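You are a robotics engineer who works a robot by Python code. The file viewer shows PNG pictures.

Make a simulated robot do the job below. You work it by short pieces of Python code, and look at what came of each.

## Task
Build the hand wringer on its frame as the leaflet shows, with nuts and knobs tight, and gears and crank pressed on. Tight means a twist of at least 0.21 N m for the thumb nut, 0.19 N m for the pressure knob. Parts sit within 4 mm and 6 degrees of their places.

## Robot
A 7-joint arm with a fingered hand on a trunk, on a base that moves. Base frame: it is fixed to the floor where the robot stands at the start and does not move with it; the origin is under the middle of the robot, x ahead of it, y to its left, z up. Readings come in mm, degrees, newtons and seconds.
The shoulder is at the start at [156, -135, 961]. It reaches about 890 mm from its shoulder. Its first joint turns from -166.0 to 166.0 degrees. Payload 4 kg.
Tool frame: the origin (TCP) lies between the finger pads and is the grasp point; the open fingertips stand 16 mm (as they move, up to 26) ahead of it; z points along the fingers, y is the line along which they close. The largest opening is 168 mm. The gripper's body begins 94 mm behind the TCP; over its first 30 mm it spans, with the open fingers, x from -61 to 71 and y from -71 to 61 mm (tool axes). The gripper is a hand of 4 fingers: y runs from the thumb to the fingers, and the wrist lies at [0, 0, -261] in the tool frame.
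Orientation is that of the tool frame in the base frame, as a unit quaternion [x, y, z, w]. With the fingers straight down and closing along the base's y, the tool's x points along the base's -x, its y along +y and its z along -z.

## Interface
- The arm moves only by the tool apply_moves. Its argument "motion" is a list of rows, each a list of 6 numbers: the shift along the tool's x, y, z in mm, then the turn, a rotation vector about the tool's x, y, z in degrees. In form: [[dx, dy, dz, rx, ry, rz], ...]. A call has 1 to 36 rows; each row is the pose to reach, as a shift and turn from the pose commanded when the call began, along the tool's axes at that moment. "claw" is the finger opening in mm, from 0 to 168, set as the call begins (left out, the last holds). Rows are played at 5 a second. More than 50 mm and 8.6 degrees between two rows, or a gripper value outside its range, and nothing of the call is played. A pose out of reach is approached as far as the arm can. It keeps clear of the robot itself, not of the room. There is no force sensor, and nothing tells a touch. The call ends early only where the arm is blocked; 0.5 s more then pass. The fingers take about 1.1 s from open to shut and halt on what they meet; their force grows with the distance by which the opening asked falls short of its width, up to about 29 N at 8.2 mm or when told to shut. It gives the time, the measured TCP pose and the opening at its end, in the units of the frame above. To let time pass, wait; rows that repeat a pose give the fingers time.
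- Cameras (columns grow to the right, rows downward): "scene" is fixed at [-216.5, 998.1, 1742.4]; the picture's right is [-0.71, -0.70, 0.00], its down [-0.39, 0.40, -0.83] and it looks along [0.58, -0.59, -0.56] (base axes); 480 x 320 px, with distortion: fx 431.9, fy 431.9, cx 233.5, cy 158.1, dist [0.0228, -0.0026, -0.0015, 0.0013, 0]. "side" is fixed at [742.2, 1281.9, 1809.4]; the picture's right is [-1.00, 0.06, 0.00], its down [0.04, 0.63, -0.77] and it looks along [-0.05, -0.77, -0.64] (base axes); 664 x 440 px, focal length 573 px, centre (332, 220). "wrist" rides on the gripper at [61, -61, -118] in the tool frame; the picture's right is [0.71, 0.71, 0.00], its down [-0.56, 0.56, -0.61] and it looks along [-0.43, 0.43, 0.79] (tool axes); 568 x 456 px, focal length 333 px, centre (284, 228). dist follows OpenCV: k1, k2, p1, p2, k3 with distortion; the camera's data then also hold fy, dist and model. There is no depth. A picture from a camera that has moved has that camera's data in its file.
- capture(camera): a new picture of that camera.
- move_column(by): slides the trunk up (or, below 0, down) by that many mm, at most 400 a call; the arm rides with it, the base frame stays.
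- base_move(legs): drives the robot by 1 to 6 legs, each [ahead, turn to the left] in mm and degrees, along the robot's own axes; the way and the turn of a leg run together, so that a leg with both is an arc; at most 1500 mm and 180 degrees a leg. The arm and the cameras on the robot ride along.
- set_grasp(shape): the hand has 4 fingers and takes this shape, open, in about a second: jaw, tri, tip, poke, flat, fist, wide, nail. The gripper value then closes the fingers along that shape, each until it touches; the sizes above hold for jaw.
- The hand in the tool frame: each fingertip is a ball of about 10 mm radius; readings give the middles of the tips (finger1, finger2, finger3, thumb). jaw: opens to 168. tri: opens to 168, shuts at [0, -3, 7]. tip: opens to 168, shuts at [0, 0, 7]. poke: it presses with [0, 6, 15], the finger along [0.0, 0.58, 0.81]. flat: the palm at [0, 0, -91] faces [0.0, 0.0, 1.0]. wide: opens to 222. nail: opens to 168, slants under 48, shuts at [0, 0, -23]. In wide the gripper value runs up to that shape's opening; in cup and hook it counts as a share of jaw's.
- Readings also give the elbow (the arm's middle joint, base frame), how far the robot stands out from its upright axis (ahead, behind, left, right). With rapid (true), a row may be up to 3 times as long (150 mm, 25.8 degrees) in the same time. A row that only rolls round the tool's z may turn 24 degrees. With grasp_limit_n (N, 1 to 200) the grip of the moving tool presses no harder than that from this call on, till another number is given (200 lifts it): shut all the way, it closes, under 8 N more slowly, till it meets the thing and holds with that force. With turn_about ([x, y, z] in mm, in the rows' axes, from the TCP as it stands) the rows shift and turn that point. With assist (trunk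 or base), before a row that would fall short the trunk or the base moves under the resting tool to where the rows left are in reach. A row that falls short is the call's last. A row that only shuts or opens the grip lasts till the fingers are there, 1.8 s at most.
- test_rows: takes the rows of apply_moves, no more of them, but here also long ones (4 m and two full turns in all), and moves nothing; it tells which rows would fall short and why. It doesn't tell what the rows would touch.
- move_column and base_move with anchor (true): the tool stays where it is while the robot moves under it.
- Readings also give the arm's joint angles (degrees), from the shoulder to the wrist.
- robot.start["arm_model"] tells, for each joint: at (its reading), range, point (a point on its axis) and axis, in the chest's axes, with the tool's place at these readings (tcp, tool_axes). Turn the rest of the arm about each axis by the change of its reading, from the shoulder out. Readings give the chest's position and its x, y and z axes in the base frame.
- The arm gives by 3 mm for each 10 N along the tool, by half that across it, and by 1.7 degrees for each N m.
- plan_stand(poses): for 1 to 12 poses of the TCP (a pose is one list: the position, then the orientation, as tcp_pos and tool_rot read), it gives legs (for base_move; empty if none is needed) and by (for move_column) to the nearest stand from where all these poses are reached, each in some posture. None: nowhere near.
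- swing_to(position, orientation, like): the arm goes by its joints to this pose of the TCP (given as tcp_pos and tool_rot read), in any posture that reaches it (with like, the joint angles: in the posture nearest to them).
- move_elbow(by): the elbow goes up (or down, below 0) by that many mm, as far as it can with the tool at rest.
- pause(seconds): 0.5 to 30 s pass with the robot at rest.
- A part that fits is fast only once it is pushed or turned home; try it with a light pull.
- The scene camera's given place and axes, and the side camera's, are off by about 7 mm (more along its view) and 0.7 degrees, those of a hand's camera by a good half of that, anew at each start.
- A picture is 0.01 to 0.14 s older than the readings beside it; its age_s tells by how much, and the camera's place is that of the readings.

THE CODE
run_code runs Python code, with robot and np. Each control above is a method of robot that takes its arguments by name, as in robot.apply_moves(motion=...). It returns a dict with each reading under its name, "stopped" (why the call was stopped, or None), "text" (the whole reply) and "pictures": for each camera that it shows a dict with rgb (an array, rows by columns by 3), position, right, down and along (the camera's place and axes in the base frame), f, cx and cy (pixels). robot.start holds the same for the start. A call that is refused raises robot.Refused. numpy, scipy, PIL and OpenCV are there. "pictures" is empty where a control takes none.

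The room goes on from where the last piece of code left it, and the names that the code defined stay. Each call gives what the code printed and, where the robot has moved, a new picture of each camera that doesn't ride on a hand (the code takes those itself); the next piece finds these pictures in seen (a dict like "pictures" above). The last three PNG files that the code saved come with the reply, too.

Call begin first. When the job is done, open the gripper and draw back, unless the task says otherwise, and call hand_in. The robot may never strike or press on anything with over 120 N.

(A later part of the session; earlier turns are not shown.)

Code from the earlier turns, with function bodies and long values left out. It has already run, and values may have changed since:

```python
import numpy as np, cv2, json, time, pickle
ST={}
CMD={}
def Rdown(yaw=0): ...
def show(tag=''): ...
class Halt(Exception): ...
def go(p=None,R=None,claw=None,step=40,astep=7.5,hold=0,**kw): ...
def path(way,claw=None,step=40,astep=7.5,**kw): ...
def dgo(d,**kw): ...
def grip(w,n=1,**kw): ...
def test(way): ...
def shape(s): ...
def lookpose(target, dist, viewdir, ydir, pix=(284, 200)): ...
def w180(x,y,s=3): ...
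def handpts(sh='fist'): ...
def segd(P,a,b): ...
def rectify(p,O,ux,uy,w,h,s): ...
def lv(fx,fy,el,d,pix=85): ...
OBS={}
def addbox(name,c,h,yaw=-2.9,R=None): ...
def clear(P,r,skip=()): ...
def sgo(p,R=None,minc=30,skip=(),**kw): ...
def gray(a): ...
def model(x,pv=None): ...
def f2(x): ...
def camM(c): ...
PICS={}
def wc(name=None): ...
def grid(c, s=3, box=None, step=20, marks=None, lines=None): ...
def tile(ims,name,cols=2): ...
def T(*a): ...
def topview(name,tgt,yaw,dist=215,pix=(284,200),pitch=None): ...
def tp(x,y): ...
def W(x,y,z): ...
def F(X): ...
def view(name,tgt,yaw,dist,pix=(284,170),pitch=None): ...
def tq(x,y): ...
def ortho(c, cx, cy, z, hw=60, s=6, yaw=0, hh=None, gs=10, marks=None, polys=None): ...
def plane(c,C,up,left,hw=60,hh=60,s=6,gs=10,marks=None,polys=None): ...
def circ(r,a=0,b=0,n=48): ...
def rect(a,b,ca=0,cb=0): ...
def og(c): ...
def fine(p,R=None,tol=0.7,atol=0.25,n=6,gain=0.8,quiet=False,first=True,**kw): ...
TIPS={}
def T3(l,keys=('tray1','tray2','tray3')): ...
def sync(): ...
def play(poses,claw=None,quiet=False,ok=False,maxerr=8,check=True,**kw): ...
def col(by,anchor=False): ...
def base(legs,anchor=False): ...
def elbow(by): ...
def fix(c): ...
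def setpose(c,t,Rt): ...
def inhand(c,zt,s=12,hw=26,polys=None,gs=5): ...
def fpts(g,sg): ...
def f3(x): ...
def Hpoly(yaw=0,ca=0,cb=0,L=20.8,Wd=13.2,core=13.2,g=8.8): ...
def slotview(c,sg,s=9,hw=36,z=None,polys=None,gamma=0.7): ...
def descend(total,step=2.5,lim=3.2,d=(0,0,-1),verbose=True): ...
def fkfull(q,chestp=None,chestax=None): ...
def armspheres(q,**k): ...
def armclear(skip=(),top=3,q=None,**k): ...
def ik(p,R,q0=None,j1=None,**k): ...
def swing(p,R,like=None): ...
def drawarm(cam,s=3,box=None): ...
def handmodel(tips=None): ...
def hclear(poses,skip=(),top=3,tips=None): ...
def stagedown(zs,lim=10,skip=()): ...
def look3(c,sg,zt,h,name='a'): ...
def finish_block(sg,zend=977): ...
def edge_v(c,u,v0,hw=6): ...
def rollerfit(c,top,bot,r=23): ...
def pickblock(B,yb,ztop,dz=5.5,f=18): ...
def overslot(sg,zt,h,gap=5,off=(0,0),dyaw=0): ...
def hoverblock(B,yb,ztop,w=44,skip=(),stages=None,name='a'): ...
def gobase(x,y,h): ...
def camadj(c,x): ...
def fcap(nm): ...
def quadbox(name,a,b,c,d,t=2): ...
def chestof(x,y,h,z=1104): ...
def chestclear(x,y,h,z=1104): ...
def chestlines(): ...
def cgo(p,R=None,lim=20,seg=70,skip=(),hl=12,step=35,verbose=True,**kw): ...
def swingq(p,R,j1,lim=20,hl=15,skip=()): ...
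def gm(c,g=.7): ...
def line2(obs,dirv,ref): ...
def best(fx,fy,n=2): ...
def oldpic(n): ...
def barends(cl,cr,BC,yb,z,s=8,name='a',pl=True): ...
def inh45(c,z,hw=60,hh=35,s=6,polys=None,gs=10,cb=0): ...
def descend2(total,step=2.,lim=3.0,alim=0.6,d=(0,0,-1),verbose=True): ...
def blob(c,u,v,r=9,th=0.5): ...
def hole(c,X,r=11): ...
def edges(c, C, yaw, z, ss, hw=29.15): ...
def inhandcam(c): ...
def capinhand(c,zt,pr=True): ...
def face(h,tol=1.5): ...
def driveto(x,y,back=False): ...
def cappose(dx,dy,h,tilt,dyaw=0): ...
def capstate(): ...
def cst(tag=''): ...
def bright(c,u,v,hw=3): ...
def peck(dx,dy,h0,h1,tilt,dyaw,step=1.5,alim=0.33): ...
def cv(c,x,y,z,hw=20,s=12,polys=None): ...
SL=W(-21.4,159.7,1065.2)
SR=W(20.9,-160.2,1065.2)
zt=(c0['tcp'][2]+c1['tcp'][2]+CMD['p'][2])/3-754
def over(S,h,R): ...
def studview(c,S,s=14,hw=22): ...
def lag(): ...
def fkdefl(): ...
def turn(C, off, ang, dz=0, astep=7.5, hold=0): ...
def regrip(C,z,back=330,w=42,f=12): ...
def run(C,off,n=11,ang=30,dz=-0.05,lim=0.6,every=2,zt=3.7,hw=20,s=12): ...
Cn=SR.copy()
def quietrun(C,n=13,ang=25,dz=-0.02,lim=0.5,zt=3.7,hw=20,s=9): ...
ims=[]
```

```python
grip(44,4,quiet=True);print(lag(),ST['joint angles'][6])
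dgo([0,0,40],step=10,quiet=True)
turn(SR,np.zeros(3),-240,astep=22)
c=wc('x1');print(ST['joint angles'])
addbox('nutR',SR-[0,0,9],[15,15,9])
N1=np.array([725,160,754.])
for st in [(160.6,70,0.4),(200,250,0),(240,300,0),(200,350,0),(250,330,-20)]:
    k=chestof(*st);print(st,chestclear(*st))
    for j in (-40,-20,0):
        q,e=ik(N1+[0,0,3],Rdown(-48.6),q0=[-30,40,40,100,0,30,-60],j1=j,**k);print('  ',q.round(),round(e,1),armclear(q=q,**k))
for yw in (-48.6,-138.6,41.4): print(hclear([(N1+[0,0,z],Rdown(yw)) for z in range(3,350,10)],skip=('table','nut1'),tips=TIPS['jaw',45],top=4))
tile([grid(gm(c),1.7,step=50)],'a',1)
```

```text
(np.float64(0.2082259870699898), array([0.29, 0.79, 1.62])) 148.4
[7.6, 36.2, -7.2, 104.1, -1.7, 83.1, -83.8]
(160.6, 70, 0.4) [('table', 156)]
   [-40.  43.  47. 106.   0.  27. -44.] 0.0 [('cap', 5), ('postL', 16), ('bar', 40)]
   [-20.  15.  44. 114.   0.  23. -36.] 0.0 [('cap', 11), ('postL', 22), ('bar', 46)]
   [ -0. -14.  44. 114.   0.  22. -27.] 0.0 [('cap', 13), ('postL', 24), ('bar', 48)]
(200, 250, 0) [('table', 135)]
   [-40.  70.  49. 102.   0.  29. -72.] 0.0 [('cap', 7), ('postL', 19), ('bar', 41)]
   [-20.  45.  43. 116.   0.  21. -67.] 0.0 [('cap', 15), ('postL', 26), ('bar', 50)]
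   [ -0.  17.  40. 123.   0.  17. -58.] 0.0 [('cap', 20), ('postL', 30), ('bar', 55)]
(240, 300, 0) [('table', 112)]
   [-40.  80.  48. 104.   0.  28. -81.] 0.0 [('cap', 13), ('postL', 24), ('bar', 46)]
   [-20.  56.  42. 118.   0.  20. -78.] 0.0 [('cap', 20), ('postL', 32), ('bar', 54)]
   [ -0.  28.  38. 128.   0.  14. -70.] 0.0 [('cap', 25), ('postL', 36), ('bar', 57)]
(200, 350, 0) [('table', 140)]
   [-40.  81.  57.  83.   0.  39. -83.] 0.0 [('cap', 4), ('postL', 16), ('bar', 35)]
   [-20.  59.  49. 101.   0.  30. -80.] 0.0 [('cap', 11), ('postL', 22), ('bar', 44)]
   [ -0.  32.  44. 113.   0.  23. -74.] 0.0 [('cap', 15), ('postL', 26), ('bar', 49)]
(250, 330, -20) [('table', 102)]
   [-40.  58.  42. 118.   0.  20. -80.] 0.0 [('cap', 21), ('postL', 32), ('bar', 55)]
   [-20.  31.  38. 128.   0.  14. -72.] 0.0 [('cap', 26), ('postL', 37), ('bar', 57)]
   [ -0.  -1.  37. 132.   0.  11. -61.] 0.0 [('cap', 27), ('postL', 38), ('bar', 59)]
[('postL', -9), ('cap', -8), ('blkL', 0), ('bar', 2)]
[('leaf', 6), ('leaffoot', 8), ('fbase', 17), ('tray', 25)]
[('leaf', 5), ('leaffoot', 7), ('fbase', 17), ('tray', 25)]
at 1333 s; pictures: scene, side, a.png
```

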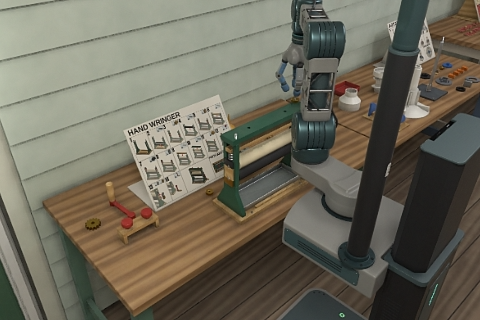

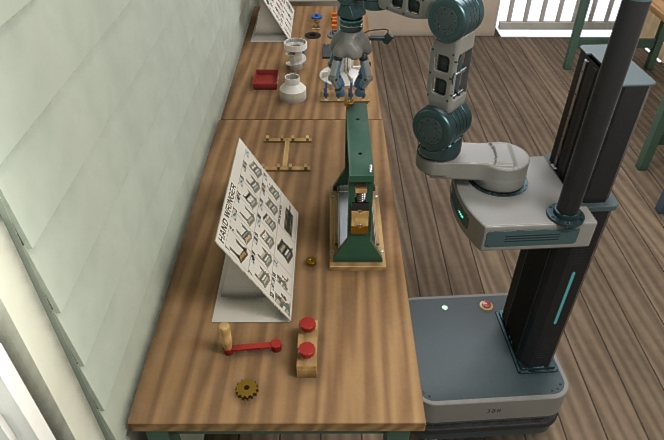

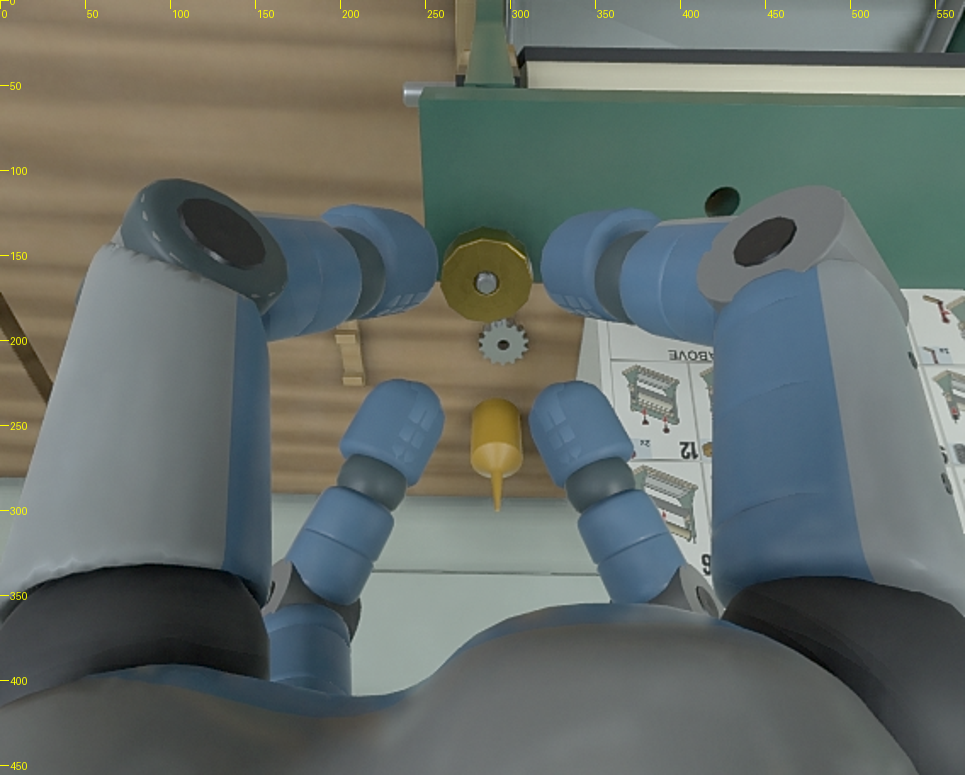

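```python
dgo([0,0,14],quiet=True)
swingq([600,60,1122],Rdown(-60),0)
driveto(232,315)
face(-15,3)
k=ST['robot x, y, heading'];print(k,chestclear(*k),armclear())
Rn=Rdown(-138.6)
for j in (-20,-10,0,10):
    q,e=ik(N1+[0,0,3],Rn,q0=[-10,10,40,120,0,15,20],j1=j);print('  ',q.round(),round(e,1),armclear(q=q))
```

```text
plan [ -0.   3. -24. 116.  -0.  88. -33.] ('cap', 92) ('nutR', 38)
swing t 1334.8 tcp [ 599.8   60.  1122.6] err [-0.2  0.   0.6] [0.02 0.26 0.15] w 45.1 q [0.1, 1.9, -23.8, 115.6, 2.5, 88.4, -34.3] chz 1101.6 
[('cap', 109), ('roll2', 113), ('roll1', 115)]
base t 1338.4 tcp [ 295.8  488.6 1121.3] err [-0.45  0.85 -0.2 ] [ 0.03 -0.02  0.04] w 45.1 q [0.1, 2.9, -23.8, 115.6, -0.2, 88.4, -32.7] chz 1101.6 
[159.4, 67.4, 73.6]
base t 1340.3 tcp [ 369.7  731.7 1123.3] err [-0.8  -0.67  1.55] [0.03 0.09 0.03] w 45.1 q [0.1, 3.0, -23.8, 115.6, -0.4, 88.5, -32.7] chz 1100.0 
[232.4, 316.6, 73.0]
base t 1344.3 tcp [ 655.7  194.6 1120.5] err [-0.42  0.1  -0.5 ] [-0.    0.07  0.12] w 45.1 q [0.2, 3.2, -23.8, 115.7, -1.0, 88.4, -32.3] chz 1100.9 
[232.3, 310.6, -14.4]
[232.3, 310.6, -14.4] [('table', 114)] [('cap', 69), ('postL', 72), ('studL', 73)]
   [-20.  36.  39. 124.   0.  17.  18.] 0.0 [('cap', 22), ('postL', 33), ('bar', 56)]
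   [-10.  21.  38. 127.   0.  15.  23.] 0.0 [('cap', 24), ('postL', 34), ('bar', 58)]
   [ -0.   6.  37. 129.   0.  14.  29.] 0.0 [('cap', 24), ('postL', 35), ('bar', 59)]
   [ 10. -10.  38. 129.   0.  14.  34.] 0.0 [('cap', 23), ('postL', 34), ('bar', 58)]
at 1344 s; pictures: scene, side
```

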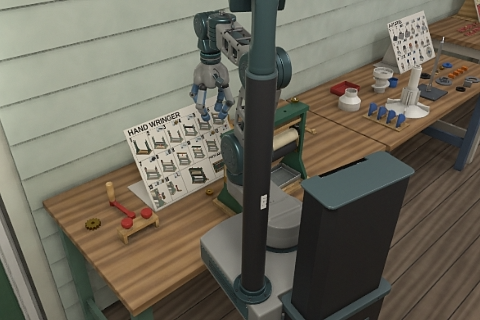

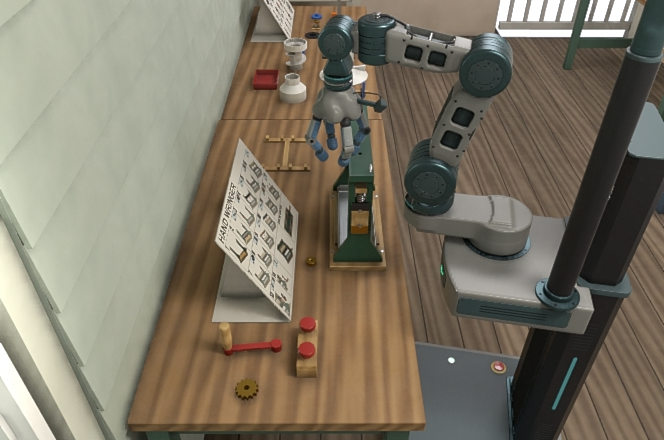

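```python
swingq([730,170,1110],Rn,-15)
swingq([732,162,930],Rn,-15)
cgo([726,160,800],Rn,seg=45,lim=18,hl=8,step=18)
c=wc('n8')
tile([grid(gm(c),1.7,step=50,marks=[N1]),ortho(gm(c),*N1,50,7,-3.6,50,polys=[circ(14.5)])],'a',2)
```

```text
plan [-15.  26.  -5. 101.  -0.  84.  23.] ('cap', 69) ('cap', 55)
swing t 1345.8 tcp [ 730.3  170.2 1109.2] err [ 0.3  0.2 -0.8] [-0.19  0.17  0.07] w 45.1 q [-13.5, 23.7, -5.0, 101.3, 1.8, 83.8, 22.3] chz 1101.4 
[('cap', 85), ('studL', 91), ('postL', 93)]
plan [-15.  28.   8. 124.   0.  48.  22.] ('cap', 85) ('cap', 48)
swing t 1347.2 tcp [732.7 162.1 929.7] err [ 0.7  0.1 -0.3] [-0.19  0.17  0.07] w 44.7 q [-13.8, 25.7, 7.6, 124.6, 0.3, 47.8, 22.2] chz 1101.4 
[('cap', 86), ('studL', 92), ('postL', 94)]
[730.2 162.1 886.5] [-13.7, 25.6, 13.8, 127.4, 0.3, 39.0, 22.1] [('cap', 66)] ('cap', 47)
[729.4 159.6 843.4] [-13.3, 25.5, 21.3, 128.5, 0.2, 30.4, 22.0] [('postL', 60)] ('leaf', 45)
[727.7 161.2 800.7] [-13.1, 25.2, 29.4, 128.2, 0.2, 22.5, 22.0] [('cap', 45)] ('leaf', 25)
at 1350 s; pictures: scene, side, a.png
```

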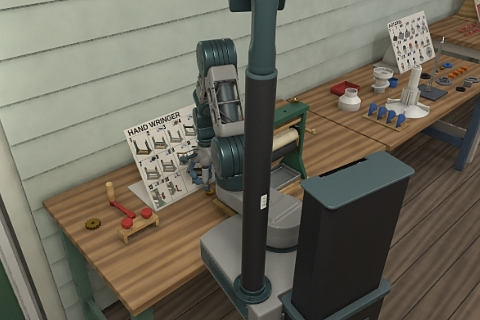

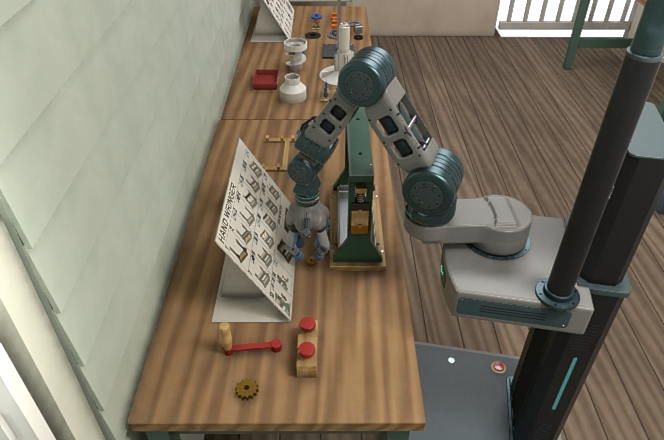

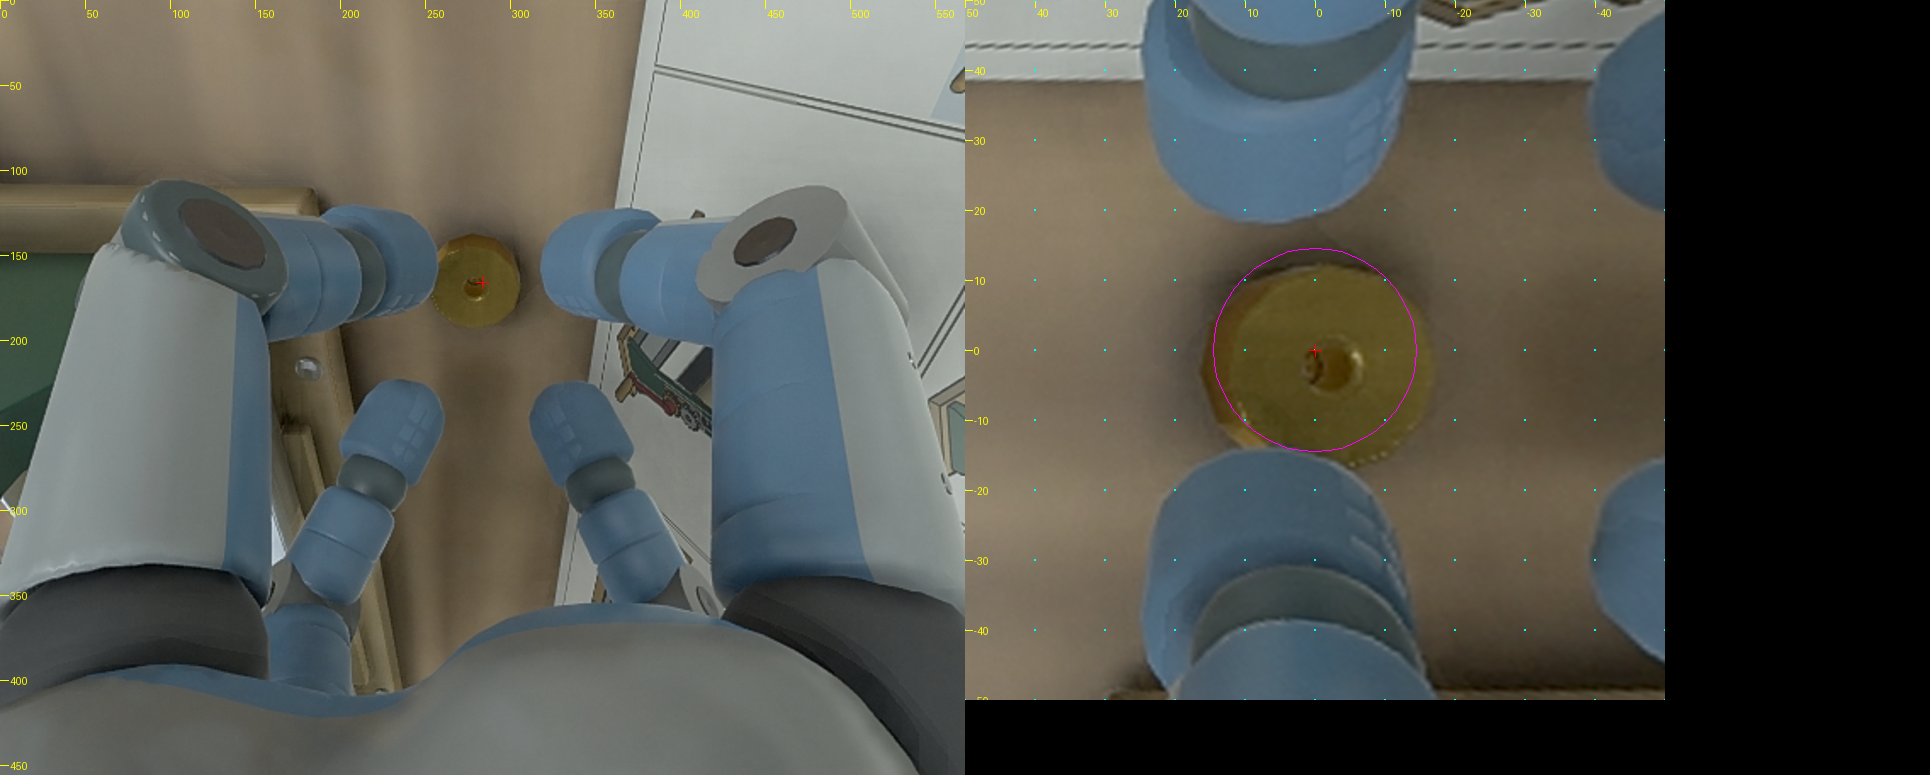

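```python
N1=np.array([722.3,157.5,754.])
go([722,157.3,775],Rn,step=8,quiet=True);print(armclear(),hclear([(N1+[0,0,3],Rn)],skip=('nut1','table')))
go([722,157.3,763],Rn,step=6,quiet=True);go([722,157.3,756.8],Rn,step=3,hold=1);print(armclear())
c0=wc('n9')
grip(0,3,grasp_limit_n=12,quiet=True);print(ST['grip_width'],ST['fingertips'])
c1=wc('n10');zt=(c0['tcp'][2]+c1['tcp'][2]+CMD['p'][2])/3-753.5;print(zt)
dgo([0,0,30],step=6,hold=1);del OBS['nut1']
c2=wc('n11');print(ST['fingertips'])
tile([inhand(gm(c),zt,14,22,[circ(14.5),circ(4)]) for c in (c0,c1,c2)],'a',3)
```

```text
[('cap', 29), ('postL', 43), ('bar', 59)] [('leaf', 6), ('leaffoot', 8), ('fbase', 14)]
 t 1353.0 tcp [721.3 157.  757. ] err [-0.7 -0.3  0.2] [-0.19  0.17  0.07] w 44.9 q [-12.4, 25.2, 38.1, 127.2, 0.2, 14.8, 21.3] chz 1101.4 
[('cap', 21), ('postL', 32), ('bar', 54)]
23.9 [[23.2, 0.1, 6.4], [-0.2, 23.0, 7.4], [-22.7, -0.1, 7.5], [-0.6, -21.5, 6.6]]
3.9373235707853382
 t 1355.6 tcp [721.6 159.8 786.5] err [-0.4  2.5 -0.3] [-0.19  0.17  0.07] w 24.4 q [-12.6, 25.2, 31.8, 128.9, 0.2, 19.4, 21.5] chz 1101.4 
[[21.8, 0.0, 5.3], [-0.2, 20.5, 6.6], [-19.7, 0.6, 5.8], [0.1, -20.5, 5.7]]
at 1356 s; pictures: scene, side, a.png
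```

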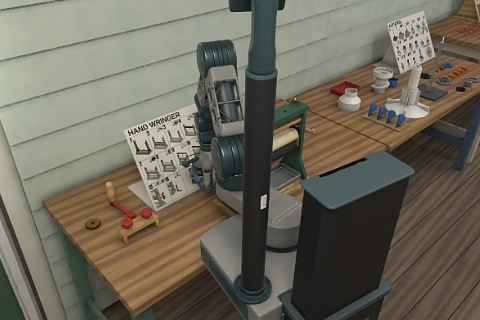

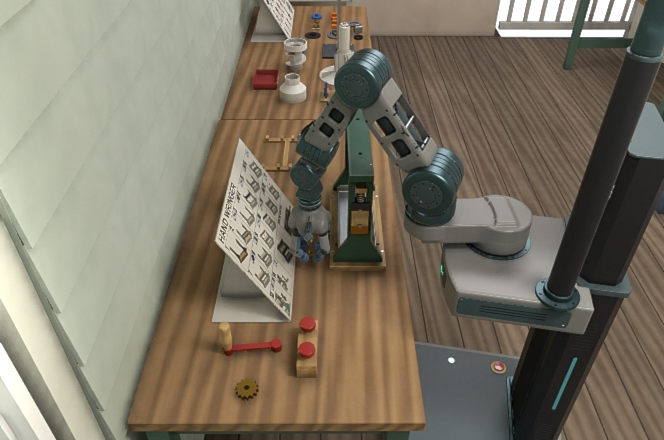

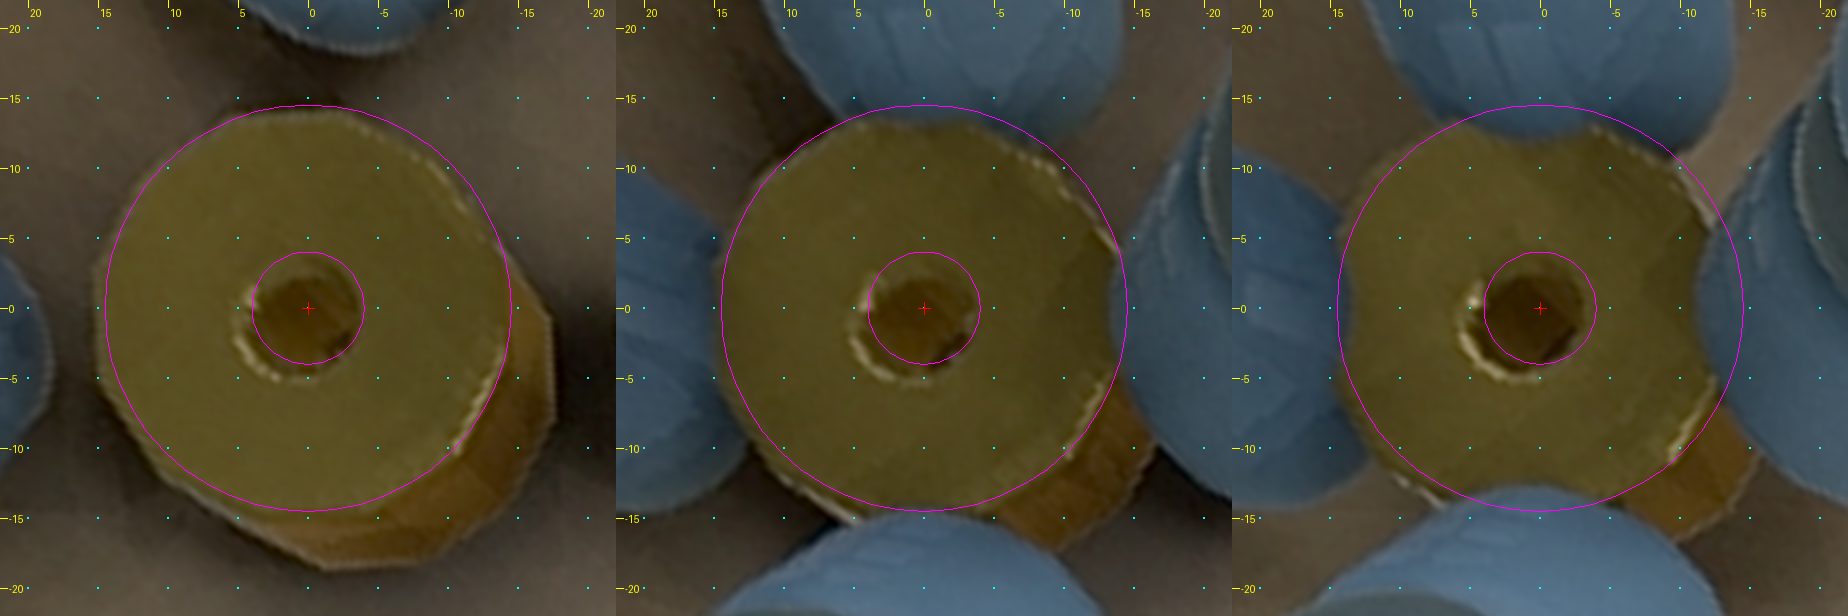

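```python
noff=np.array([0.6,1.0,0])
cgo([730,162,930],Rn,seg=50,lim=18,hl=8,step=20,verbose=False)
swingq([730,170,1112],Rn,-15)
base([[-75,0]])
for yw in (40,20,0,-20):
    q,e=ik(SL+[0,0,32],Rdown(yw),q0=[-25,30,-15,115,0,80,-150],j1=-25);print(yw,q.round(),round(e,1),armclear(q=q))
```

```text
plan [-15.  26.  -5. 100.  -0.  84.  23.] ('cap', 84) ('cap', 46)
swing t 1360.3 tcp [ 730.5  170.5 1112.7] err [0.5 0.5 0.7] [-0.11 -0.04  0.07] w 24.6 q [-13.3, 23.9, -5.3, 100.8, 0.3, 84.3, 23.4] chz 1100.5 
[('cap', 82), ('studL', 88), ('postL', 91)]
base t 1362.0 tcp [ 659.1  187.4 1112.7] err [ 0.1 -0.6  0.7] [-0.04  0.1   0.12] w 24.2 q [-13.3, 23.9, -5.2, 100.8, 0.2, 84.5, 23.4] chz 1100.5 
[164.5, 336.5, -14.4]
40 [ -22.   49.  -16.  114.   -1.   82. -171.] 0.6 [('table', 157), ('cap', 168), ('postL', 172)]
20 [ -25.   54.  -14.  112.   -0.   82. -153.] 0.0 [('table', 158), ('cap', 175), ('postL', 180)]
0 [ -25.   54.  -14.  112.   -0.   82. -133.] 0.0 [('table', 158), ('cap', 175), ('postL', 180)]
-20 [ -25.   54.  -14.  112.   -0.   82. -113.] 0.0 [('table', 158), ('cap', 175), ('postL', 180)]
at 1362 s; pictures: scene, side
```

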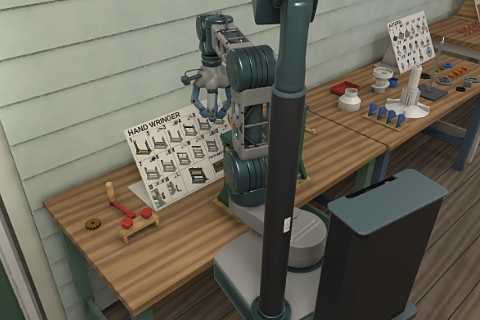

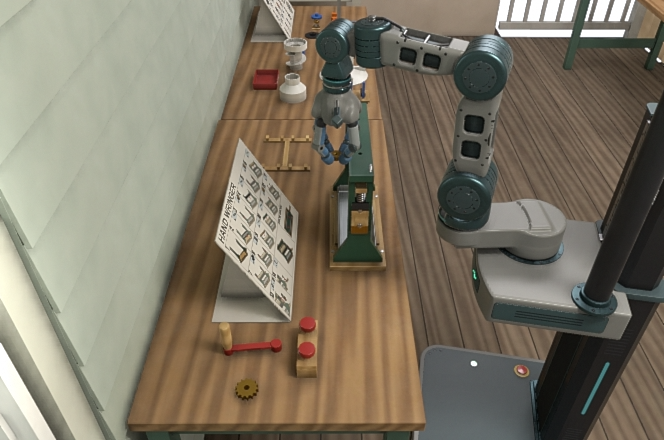

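```python
Rn=Rdown(26)
swingq(over(SL,27,Rn),Rn,-25)
go(over(SL,12,Rn),Rn,step=5,hold=1)
c=wc('v1');print(F(c['tcp']))
def studview2(c,S,zc=1048,s=14,hw=22):
    R=c['Rt'];z=(R.inv().apply(np.r_[S[:2],zc]-c['tcp']))
    return inhand(gm(c),z[2],s,hw,[circ(3,-z[0],z[1]),circ(3.9,-z[0],z[1])])
tile([inhand(gm(c),zt,14,22,[circ(14.5),circ(4)]),studview2(c,SL),grid(gm(c),1.1,step=50)],'a',3)
```

```text
plan [ -25.   54.  -14.  109.   -0.   85. -159.] ('cap', 150) ('studL', 32)
swing t 1365.7 tcp [ 576.1  171.2 1112.6] err [-0.52  0.2   0.6 ] [-0.14  0.09  0.23] w 24.1 q [-21.3, 47.7, -15.4, 110.6, 1.0, 84.7, -157.9] chz 1100.6 
[('table', 157), ('cap', 168), ('postL', 172)]
 t 1367.0 tcp [ 576.1  169.6 1097.6] err [-0.46 -1.14  0.4 ] [-0.03  0.11 -0.12] w 24.1 q [-23.2, 50.7, -14.4, 112.6, 0.5, 81.7, -158.5] chz 1102.2 
[ -21.37  158.2  1097.77]
at 1367 s; pictures: scene, side, a.png
```

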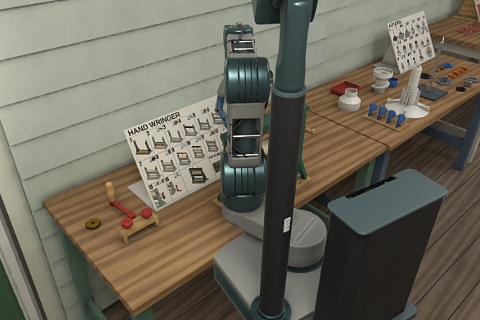

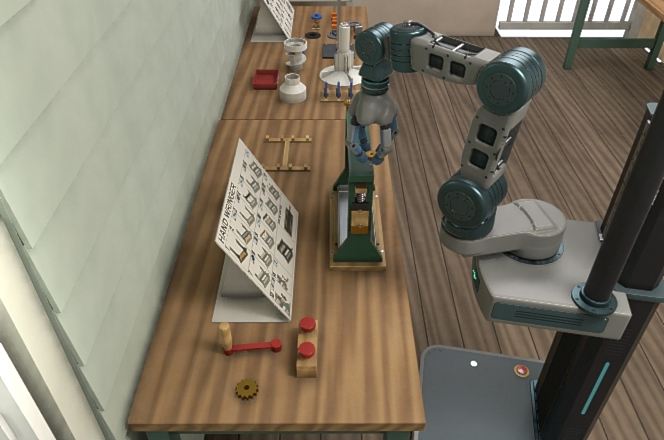

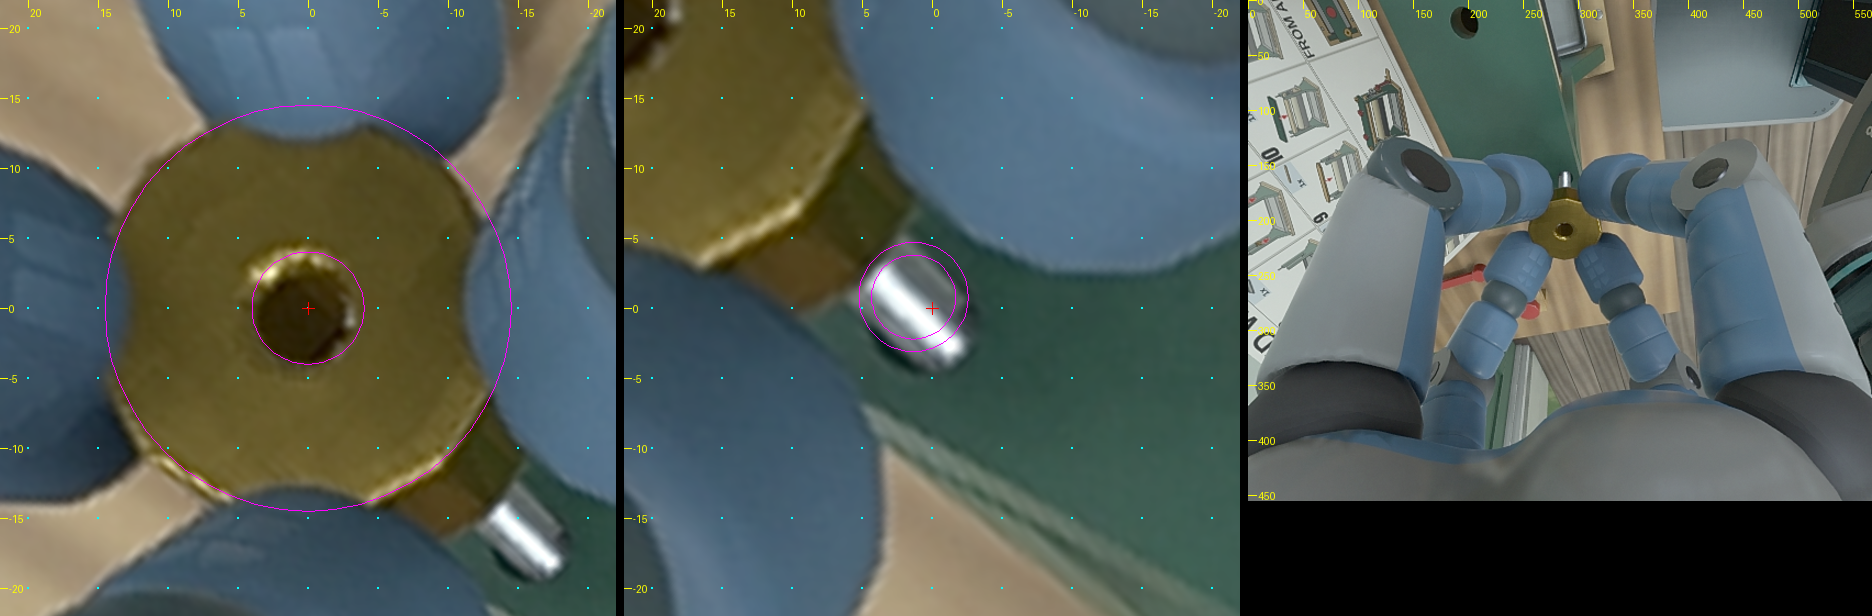

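```python
dgo([0,0,-8],step=4,quiet=True)
ok=descend2(15,1.5,lim=2.6) and descend2(7,1,lim=2.2);print(ok,F(CMD['p']),ST['fingertips'])
c=wc('v3')
tile([inhand(gm(c),zt,14,22,[circ(14.5),circ(4)]),grid(gm(c),1.4,step=50)],'a',2)
```

```text
[ -20.89  158.15 1087.9 ] [-0.5  -0.97  0.2 ] [-0.03  0.11 -0.12] 24.2
[ -19.67  157.92 1085.9 ] [ 0.71 -1.2  -0.3 ] [-0.03  0.11 -0.12] 24.2
[ -19.3   158.45 1084.7 ] [ 1.08 -0.68  0.  ] [ 0.    0.   -0.12] 24.2
[ -19.99  158.21 1083.5 ] [ 0.4  -0.92  0.3 ] [-0.03  0.11 -0.12] 24.1
[ -19.58  158.03 1083.1 ] [ 0.81 -1.09  1.4 ] [-0.03  0.11 -0.12] 24.1
[ -19.88  158.01 1082.6 ] [ 0.51 -1.11  2.4 ] [-0.08 -0.14  0.02] 24.1
[ -20.55  159.17 1078.7 ] [-0.16  0.05  0.  ] [ 0.   0.  -0.1] 24.2
[ -19.41  158.64 1076.7 ] [ 0.97 -0.48 -0.5 ] [-0.14  0.08 -0.1 ] 23.2
[ -19.5   158.34 1076.1 ] [ 0.89 -0.79  0.4 ] [0.   0.   0.13] 23.2
[ -19.03  158.96 1073.5 ] [ 1.35 -0.16 -0.7 ] [-0.14  0.08  0.02] 23.2
[ -19.03  158.96 1073.5 ] [ 1.35 -0.16  0.3 ] [-0.14  0.08  0.02] 23.2
[ -20.61  158.47 1072.5 ] [-0.22 -0.65  0.3 ] [-0.11 -0.03  0.13] 23.2
[ -20.2  160.  1072.5] [0.19 0.87 1.3 ] [-0.14  0.08  0.02] 23.1
[ -19.92  160.41 1070.9 ] [0.46 1.29 0.7 ] [-0.11 -0.03  0.02] 23.2
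[ -19.02  160.47 1070.2 ] [1.36 1.34 1.  ] [-0.03  0.11  0.13] 23.1
[ -19.12  160.46 1070.1 ] [1.26 1.34 1.9 ] [-0.11 -0.03  0.13] 23.1
[ -19.12  160.46 1070.  ] [1.26 1.34 2.8 ] [-0.11 -0.03  0.13] 23.2
False [ -20.39  159.12 1067.2 ] [[21.8, 0.0, 5.3], [0.3, 21.3, 6.5], [-19.7, 0.6, 5.8], [0.1, -20.5, 5.7]]
at 1381 s; pictures: scene, side, a.png
```

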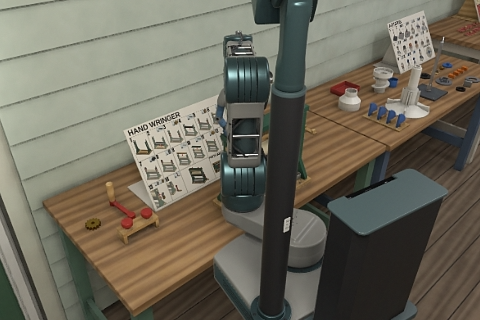

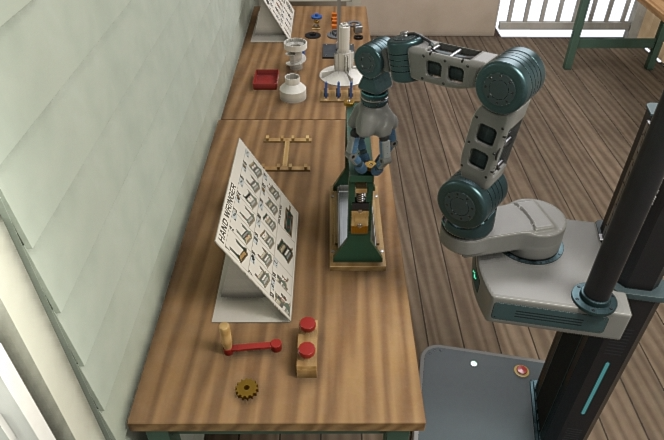

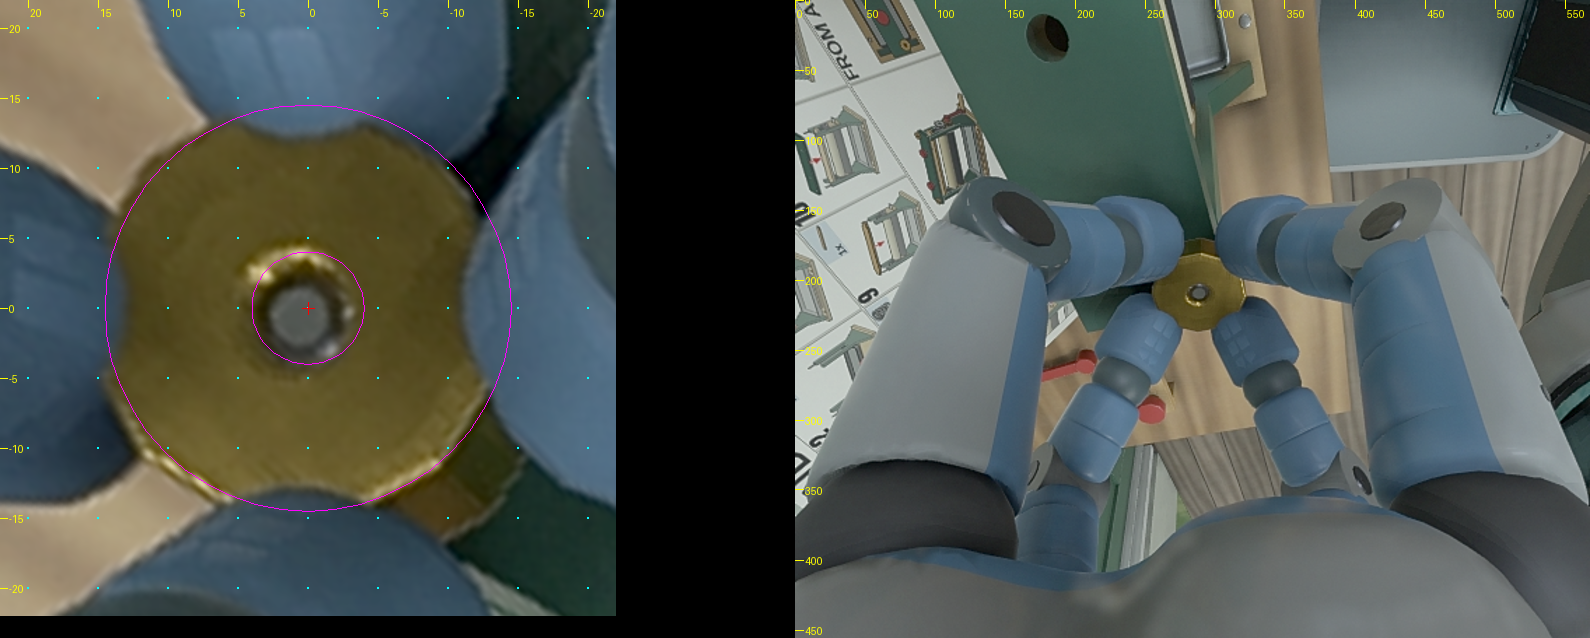

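```python
Cn=W(-21.0,160.0,1065);dgo([0,0,1.0],quiet=True)
ls=[]
for i in range(13):
    turn(Cn,np.array([0.3,0.7,0]),25,dz=-0.05);ls.append(round(float(lag()[0]),2))
    if ST['joint angles'][6]>144: break
print(ls,lag(),ST['joint angles']);ims=[inhand(gm(wc()),4,9,20)]
for z in (1067.6,1067.0,1066.5,1066.3):
    c=regrip(Cn,z,back=min(330,(ST['joint angles'][6]+163)/0.97))
    t_,im=quietrun(Cn,lim=0.55);ims+=[inhand(gm(c),4,9,20,[circ(14.5),circ(4)]),im]
    if t_: break
tile(ims,'a',5)
```

```text
[0.03, -0.01, -0.03, 0.01, -0.08, -0.05, -0.15, -0.04, -0.23, -0.05, -0.22, -0.05, 0.08] (np.float64(0.08219672553167305), array([-0.36,  1.03,  0.95])) [-41.3, 74.1, -3.7, 108.1, -0.8, 75.8, 162.4]
[-0.04, -0.0, 0.21, -0.06, 0.27, -0.07, 0.11, 0.02, -0.14, -0.05, -0.01, -0.19, -0.08] e [0.13 0.09 0.03] z 1067.3 q7 157.0 w 26.7 fk 0.11
[-0.11, -0.15, -0.05, -0.32, -0.09, 0.12, -0.15, -0.03, -0.3, 0.13, -0.39, -0.06, -0.11] e [ 0.25 -0.18  1.16] z 1066.7 q7 152.7 w 27.2 fk 0.01
[0.0, -0.14, -0.26, 0.04, -0.23, -0.03, 0.22, -0.38, -0.19, -0.19, -0.18, 0.29, -0.33] e [ 0.44 -0.19  1.53] z 1066.2 q7 151.7 w 25.6 fk -0.06
[-0.35, -0.16, 0.05, 0.2, -0.39, -0.39, 0.06, 0.19, 0.26, -0.09, 0.38, 0.53, 0.81] e [ 0.18 -1.01  0.64] z 1066.0 q7 151.8 w 26.2 fk 0.15
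at 1485 s; pictures: scene, side, a.png
```

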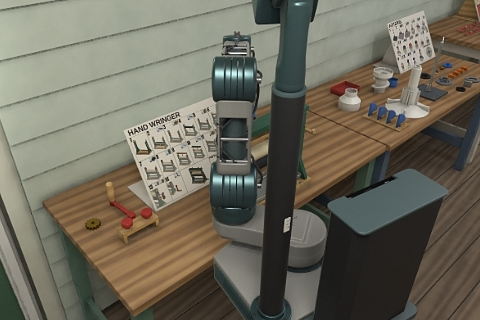

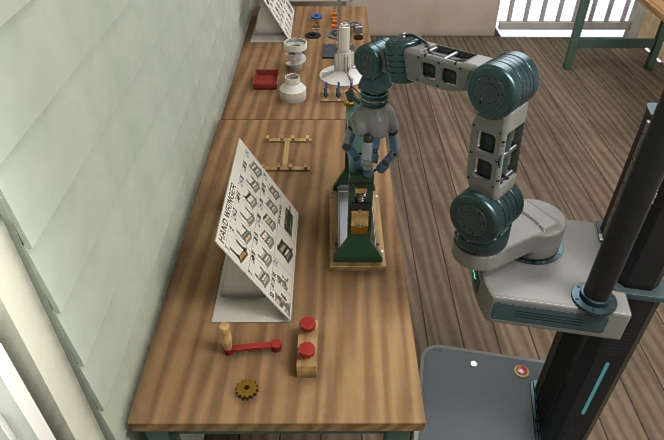

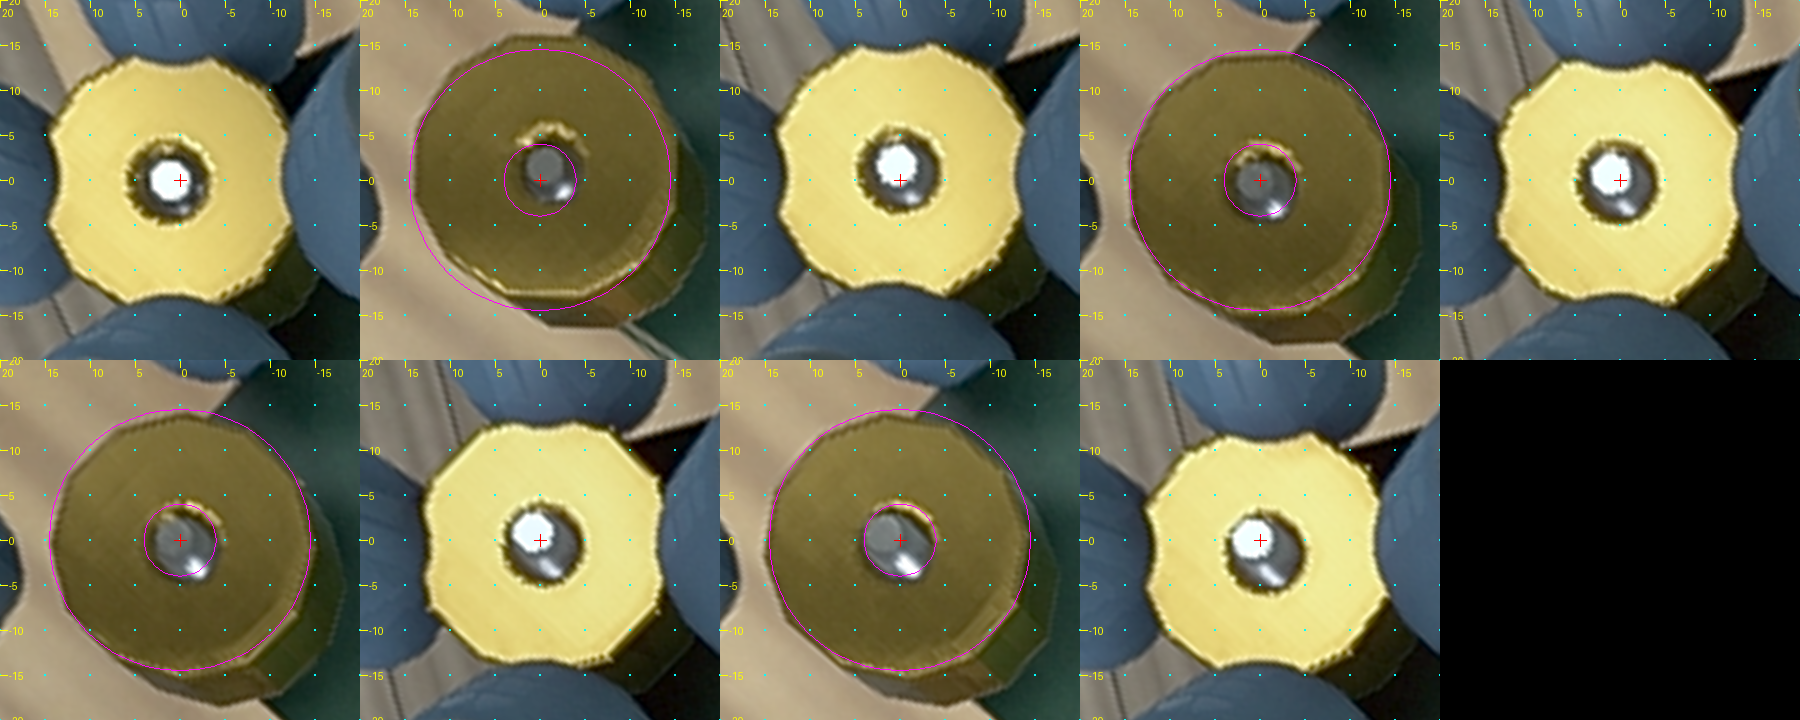

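```python
turn(Cn,np.zeros(3),8,hold=1);print(lag(),ST['joint angles'][6])
grip(44,4,quiet=True);print(lag(),ST['joint angles'][6])
dgo([0,0,45],step=10,quiet=True)
turn(Cn,np.zeros(3),-220,astep=22)
addbox('nutL',SL-[0,0,9],[15,15,9])
grip(120,3,quiet=True)
K1=np.array([737.8,420.8,803.]);K2=np.array([742.3,492.6,803.])
swingq([640,430,1100],Rdown(-48.6),-45)
swingq([660,457,850],Rdown(-48.6),-55);k1=wc('kn1')
swingq([735,457,880],Rdown(-48.6),-50);k2=wc('kn2')
tile([grid(gm(k1),1.7,step=50,marks=[K1,K2]),grid(gm(k2),1.7,step=50,marks=[K1,K2])],'a',2)
```

```text
(np.float64(0.6463047156018285), array([-0.4 ,  0.65,  2.16])) 159.7
(np.float64(0.23361795232220556), array([-0.8 ,  0.15,  2.56])) 160.1
plan [-45.  25. -10. 108.  -0.  82. -36.] ('table', 160) ('nutL', 35)
swing t 1495.4 tcp [ 640.6  430.6 1099.7] err [ 0.6  0.6 -0.3] [-0.15 -0.06 -0.17] w 119.5 q [-47.7, 28.6, -9.3, 107.3, 1.2, 82.0, -37.8] chz 1100.2 
[('table', 172), ('nutL', 208), ('cap', 212)]
plan [-55.  35.  21. 126.  -0.  33. -36.] ('table', 172) ('knobs', 25)
swing t 1497.0 tcp [658.7 456.7 849.9] err [-1.3 -0.3 -0.1] [ 0.15  0.06 -0.06] w 119.5 q [-51.2, 29.6, 20.5, 127.3, -0.1, 32.3, -34.0] chz 1100.6 
[('table', 175), ('knobs', 198), ('nutL', 216)]
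plan [-50.  29.  27. 107.   0.  45. -35.] ('table', 174) ('knobs', 25)
swing t 1498.1 tcp [735.7 457.  881.1] err [0.7 0.  1.1] [ 0.09  0.21 -0.06] w 119.5 q [-46.6, 24.7, 26.7, 108.4, 0.0, 44.9, -33.7] chz 1100.6 
[('table', 171), ('leaf', 183), ('nutL', 203)]
at 1498 s; pictures: scene, side, a.png
```

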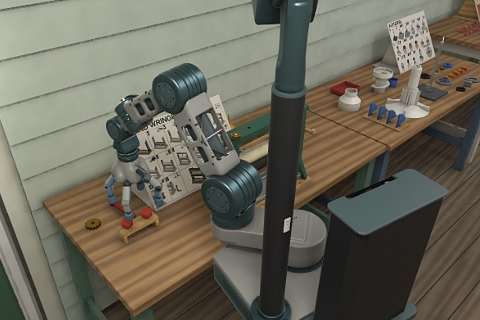

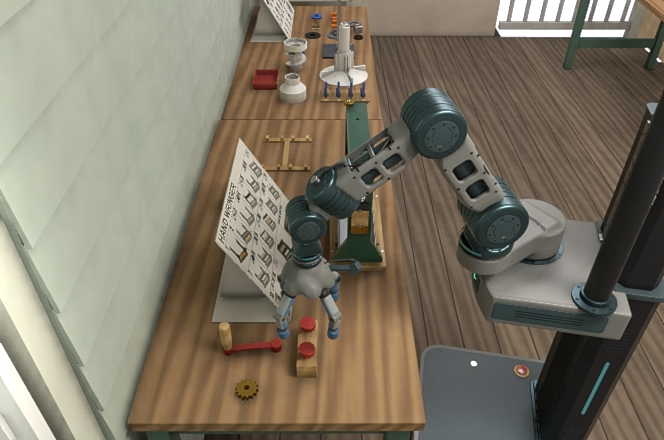

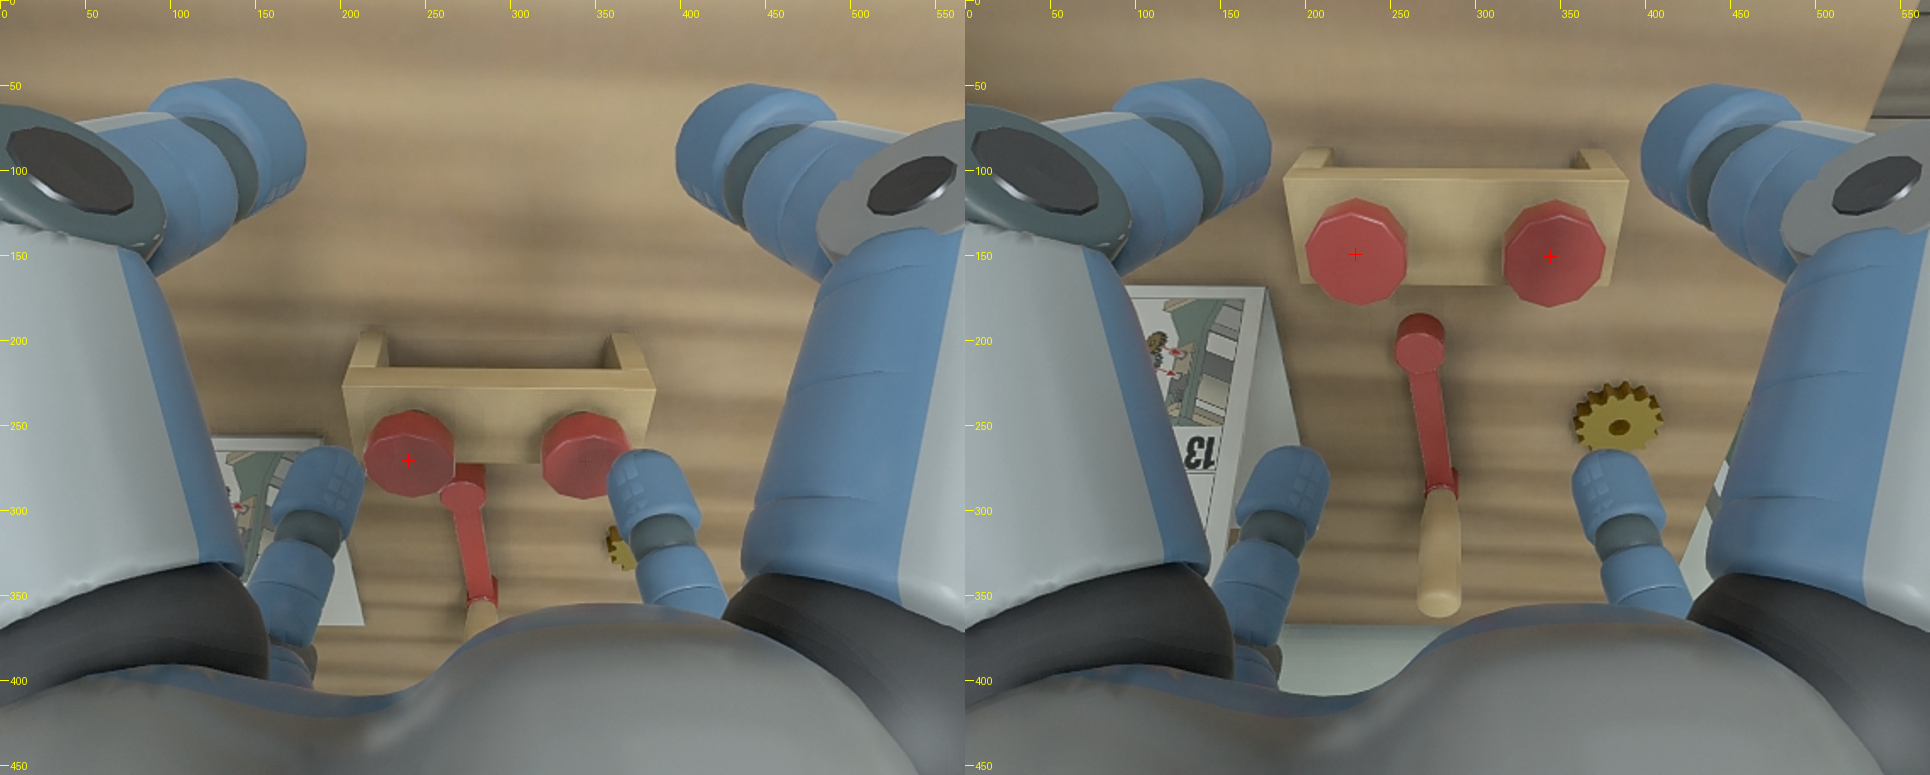

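```python
swingq([660,440,1000],Rdown(-48.6),-50)
swingq([640,400,1105],Rdown(-48.6),-45)
swingq(Cn*[1,1,0]+[0,0,1108],Rdown(-20),-30)
grip(42,3,quiet=True)
go(np.r_[Cn[:2],1075],step=8,quiet=True);go(np.r_[Cn[:2],1067.8],step=3,hold=1)
c=wc('rg')
ls=[]
for i in range(4):
    turn(Cn,np.zeros(3),7,hold=1);ls.append(round(float(lag()[0]),2))
print('free',ls,lag()[1])
c1=wc('rg2')
tile([inhand(gm(c),5,14,22,[circ(14.5),circ(4)]),inhand(gm(c1),5,14,22,[circ(14.5),circ(4)])],'a',2)
```

```text
plan [-50.  31.  -0. 118.  -0.  62. -37.] ('table', 171) ('knobs', 57)
swing t 1499.7 tcp [660.8 439.5 998.4] err [ 0.8 -0.5 -1.6] [ 0.1  -0.05 -0.06] w 119.5 q [-47.5, 27.3, -0.9, 119.0, -0.1, 61.9, -35.4] chz 1100.5 
[('table', 172), ('nutL', 206), ('cap', 211)]
plan [-45.  31. -11. 108.  -0.  83. -42.] ('table', 169) ('cap', 159)
swing t 1500.8 tcp [ 640.9  400.3 1104.1] err [ 0.9  0.3 -0.9] [ 0.1  -0.05 -0.06] w 119.5 q [-44.2, 30.2, -10.8, 107.9, -0.6, 82.8, -41.1] chz 1100.8 
[('table', 169), ('nutL', 199), ('cap', 204)]
plan [ -30.   60.  -11.  108.   -0.   84. -115.] ('table', 160) ('nutL', 25)
swing t 1502.7 tcp [ 576.3  172.1 1108.2] err [0.3  0.47 0.2 ] [ 0.25  0.07 -0.14] w 119.5 q [-27.3, 56.3, -12.4, 108.8, 0.4, 83.9, -113.7] chz 1100.7 
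[('table', 159), ('nutL', 178), ('cap', 182)]
 t 1507.1 tcp [ 575.5  171.3 1069.6] err [-0.5  -0.35  1.8 ] [ 0.04  0.23 -0.39] w 41.6 q [-27.8, 56.9, -11.6, 115.9, 0.6, 75.9, -113.8] chz 1100.7 
free [-0.18, -0.18, -0.22, 0.1] [-0.2  -0.55 -0.4 ]
at 1510 s; pictures: scene, side, a.png
```

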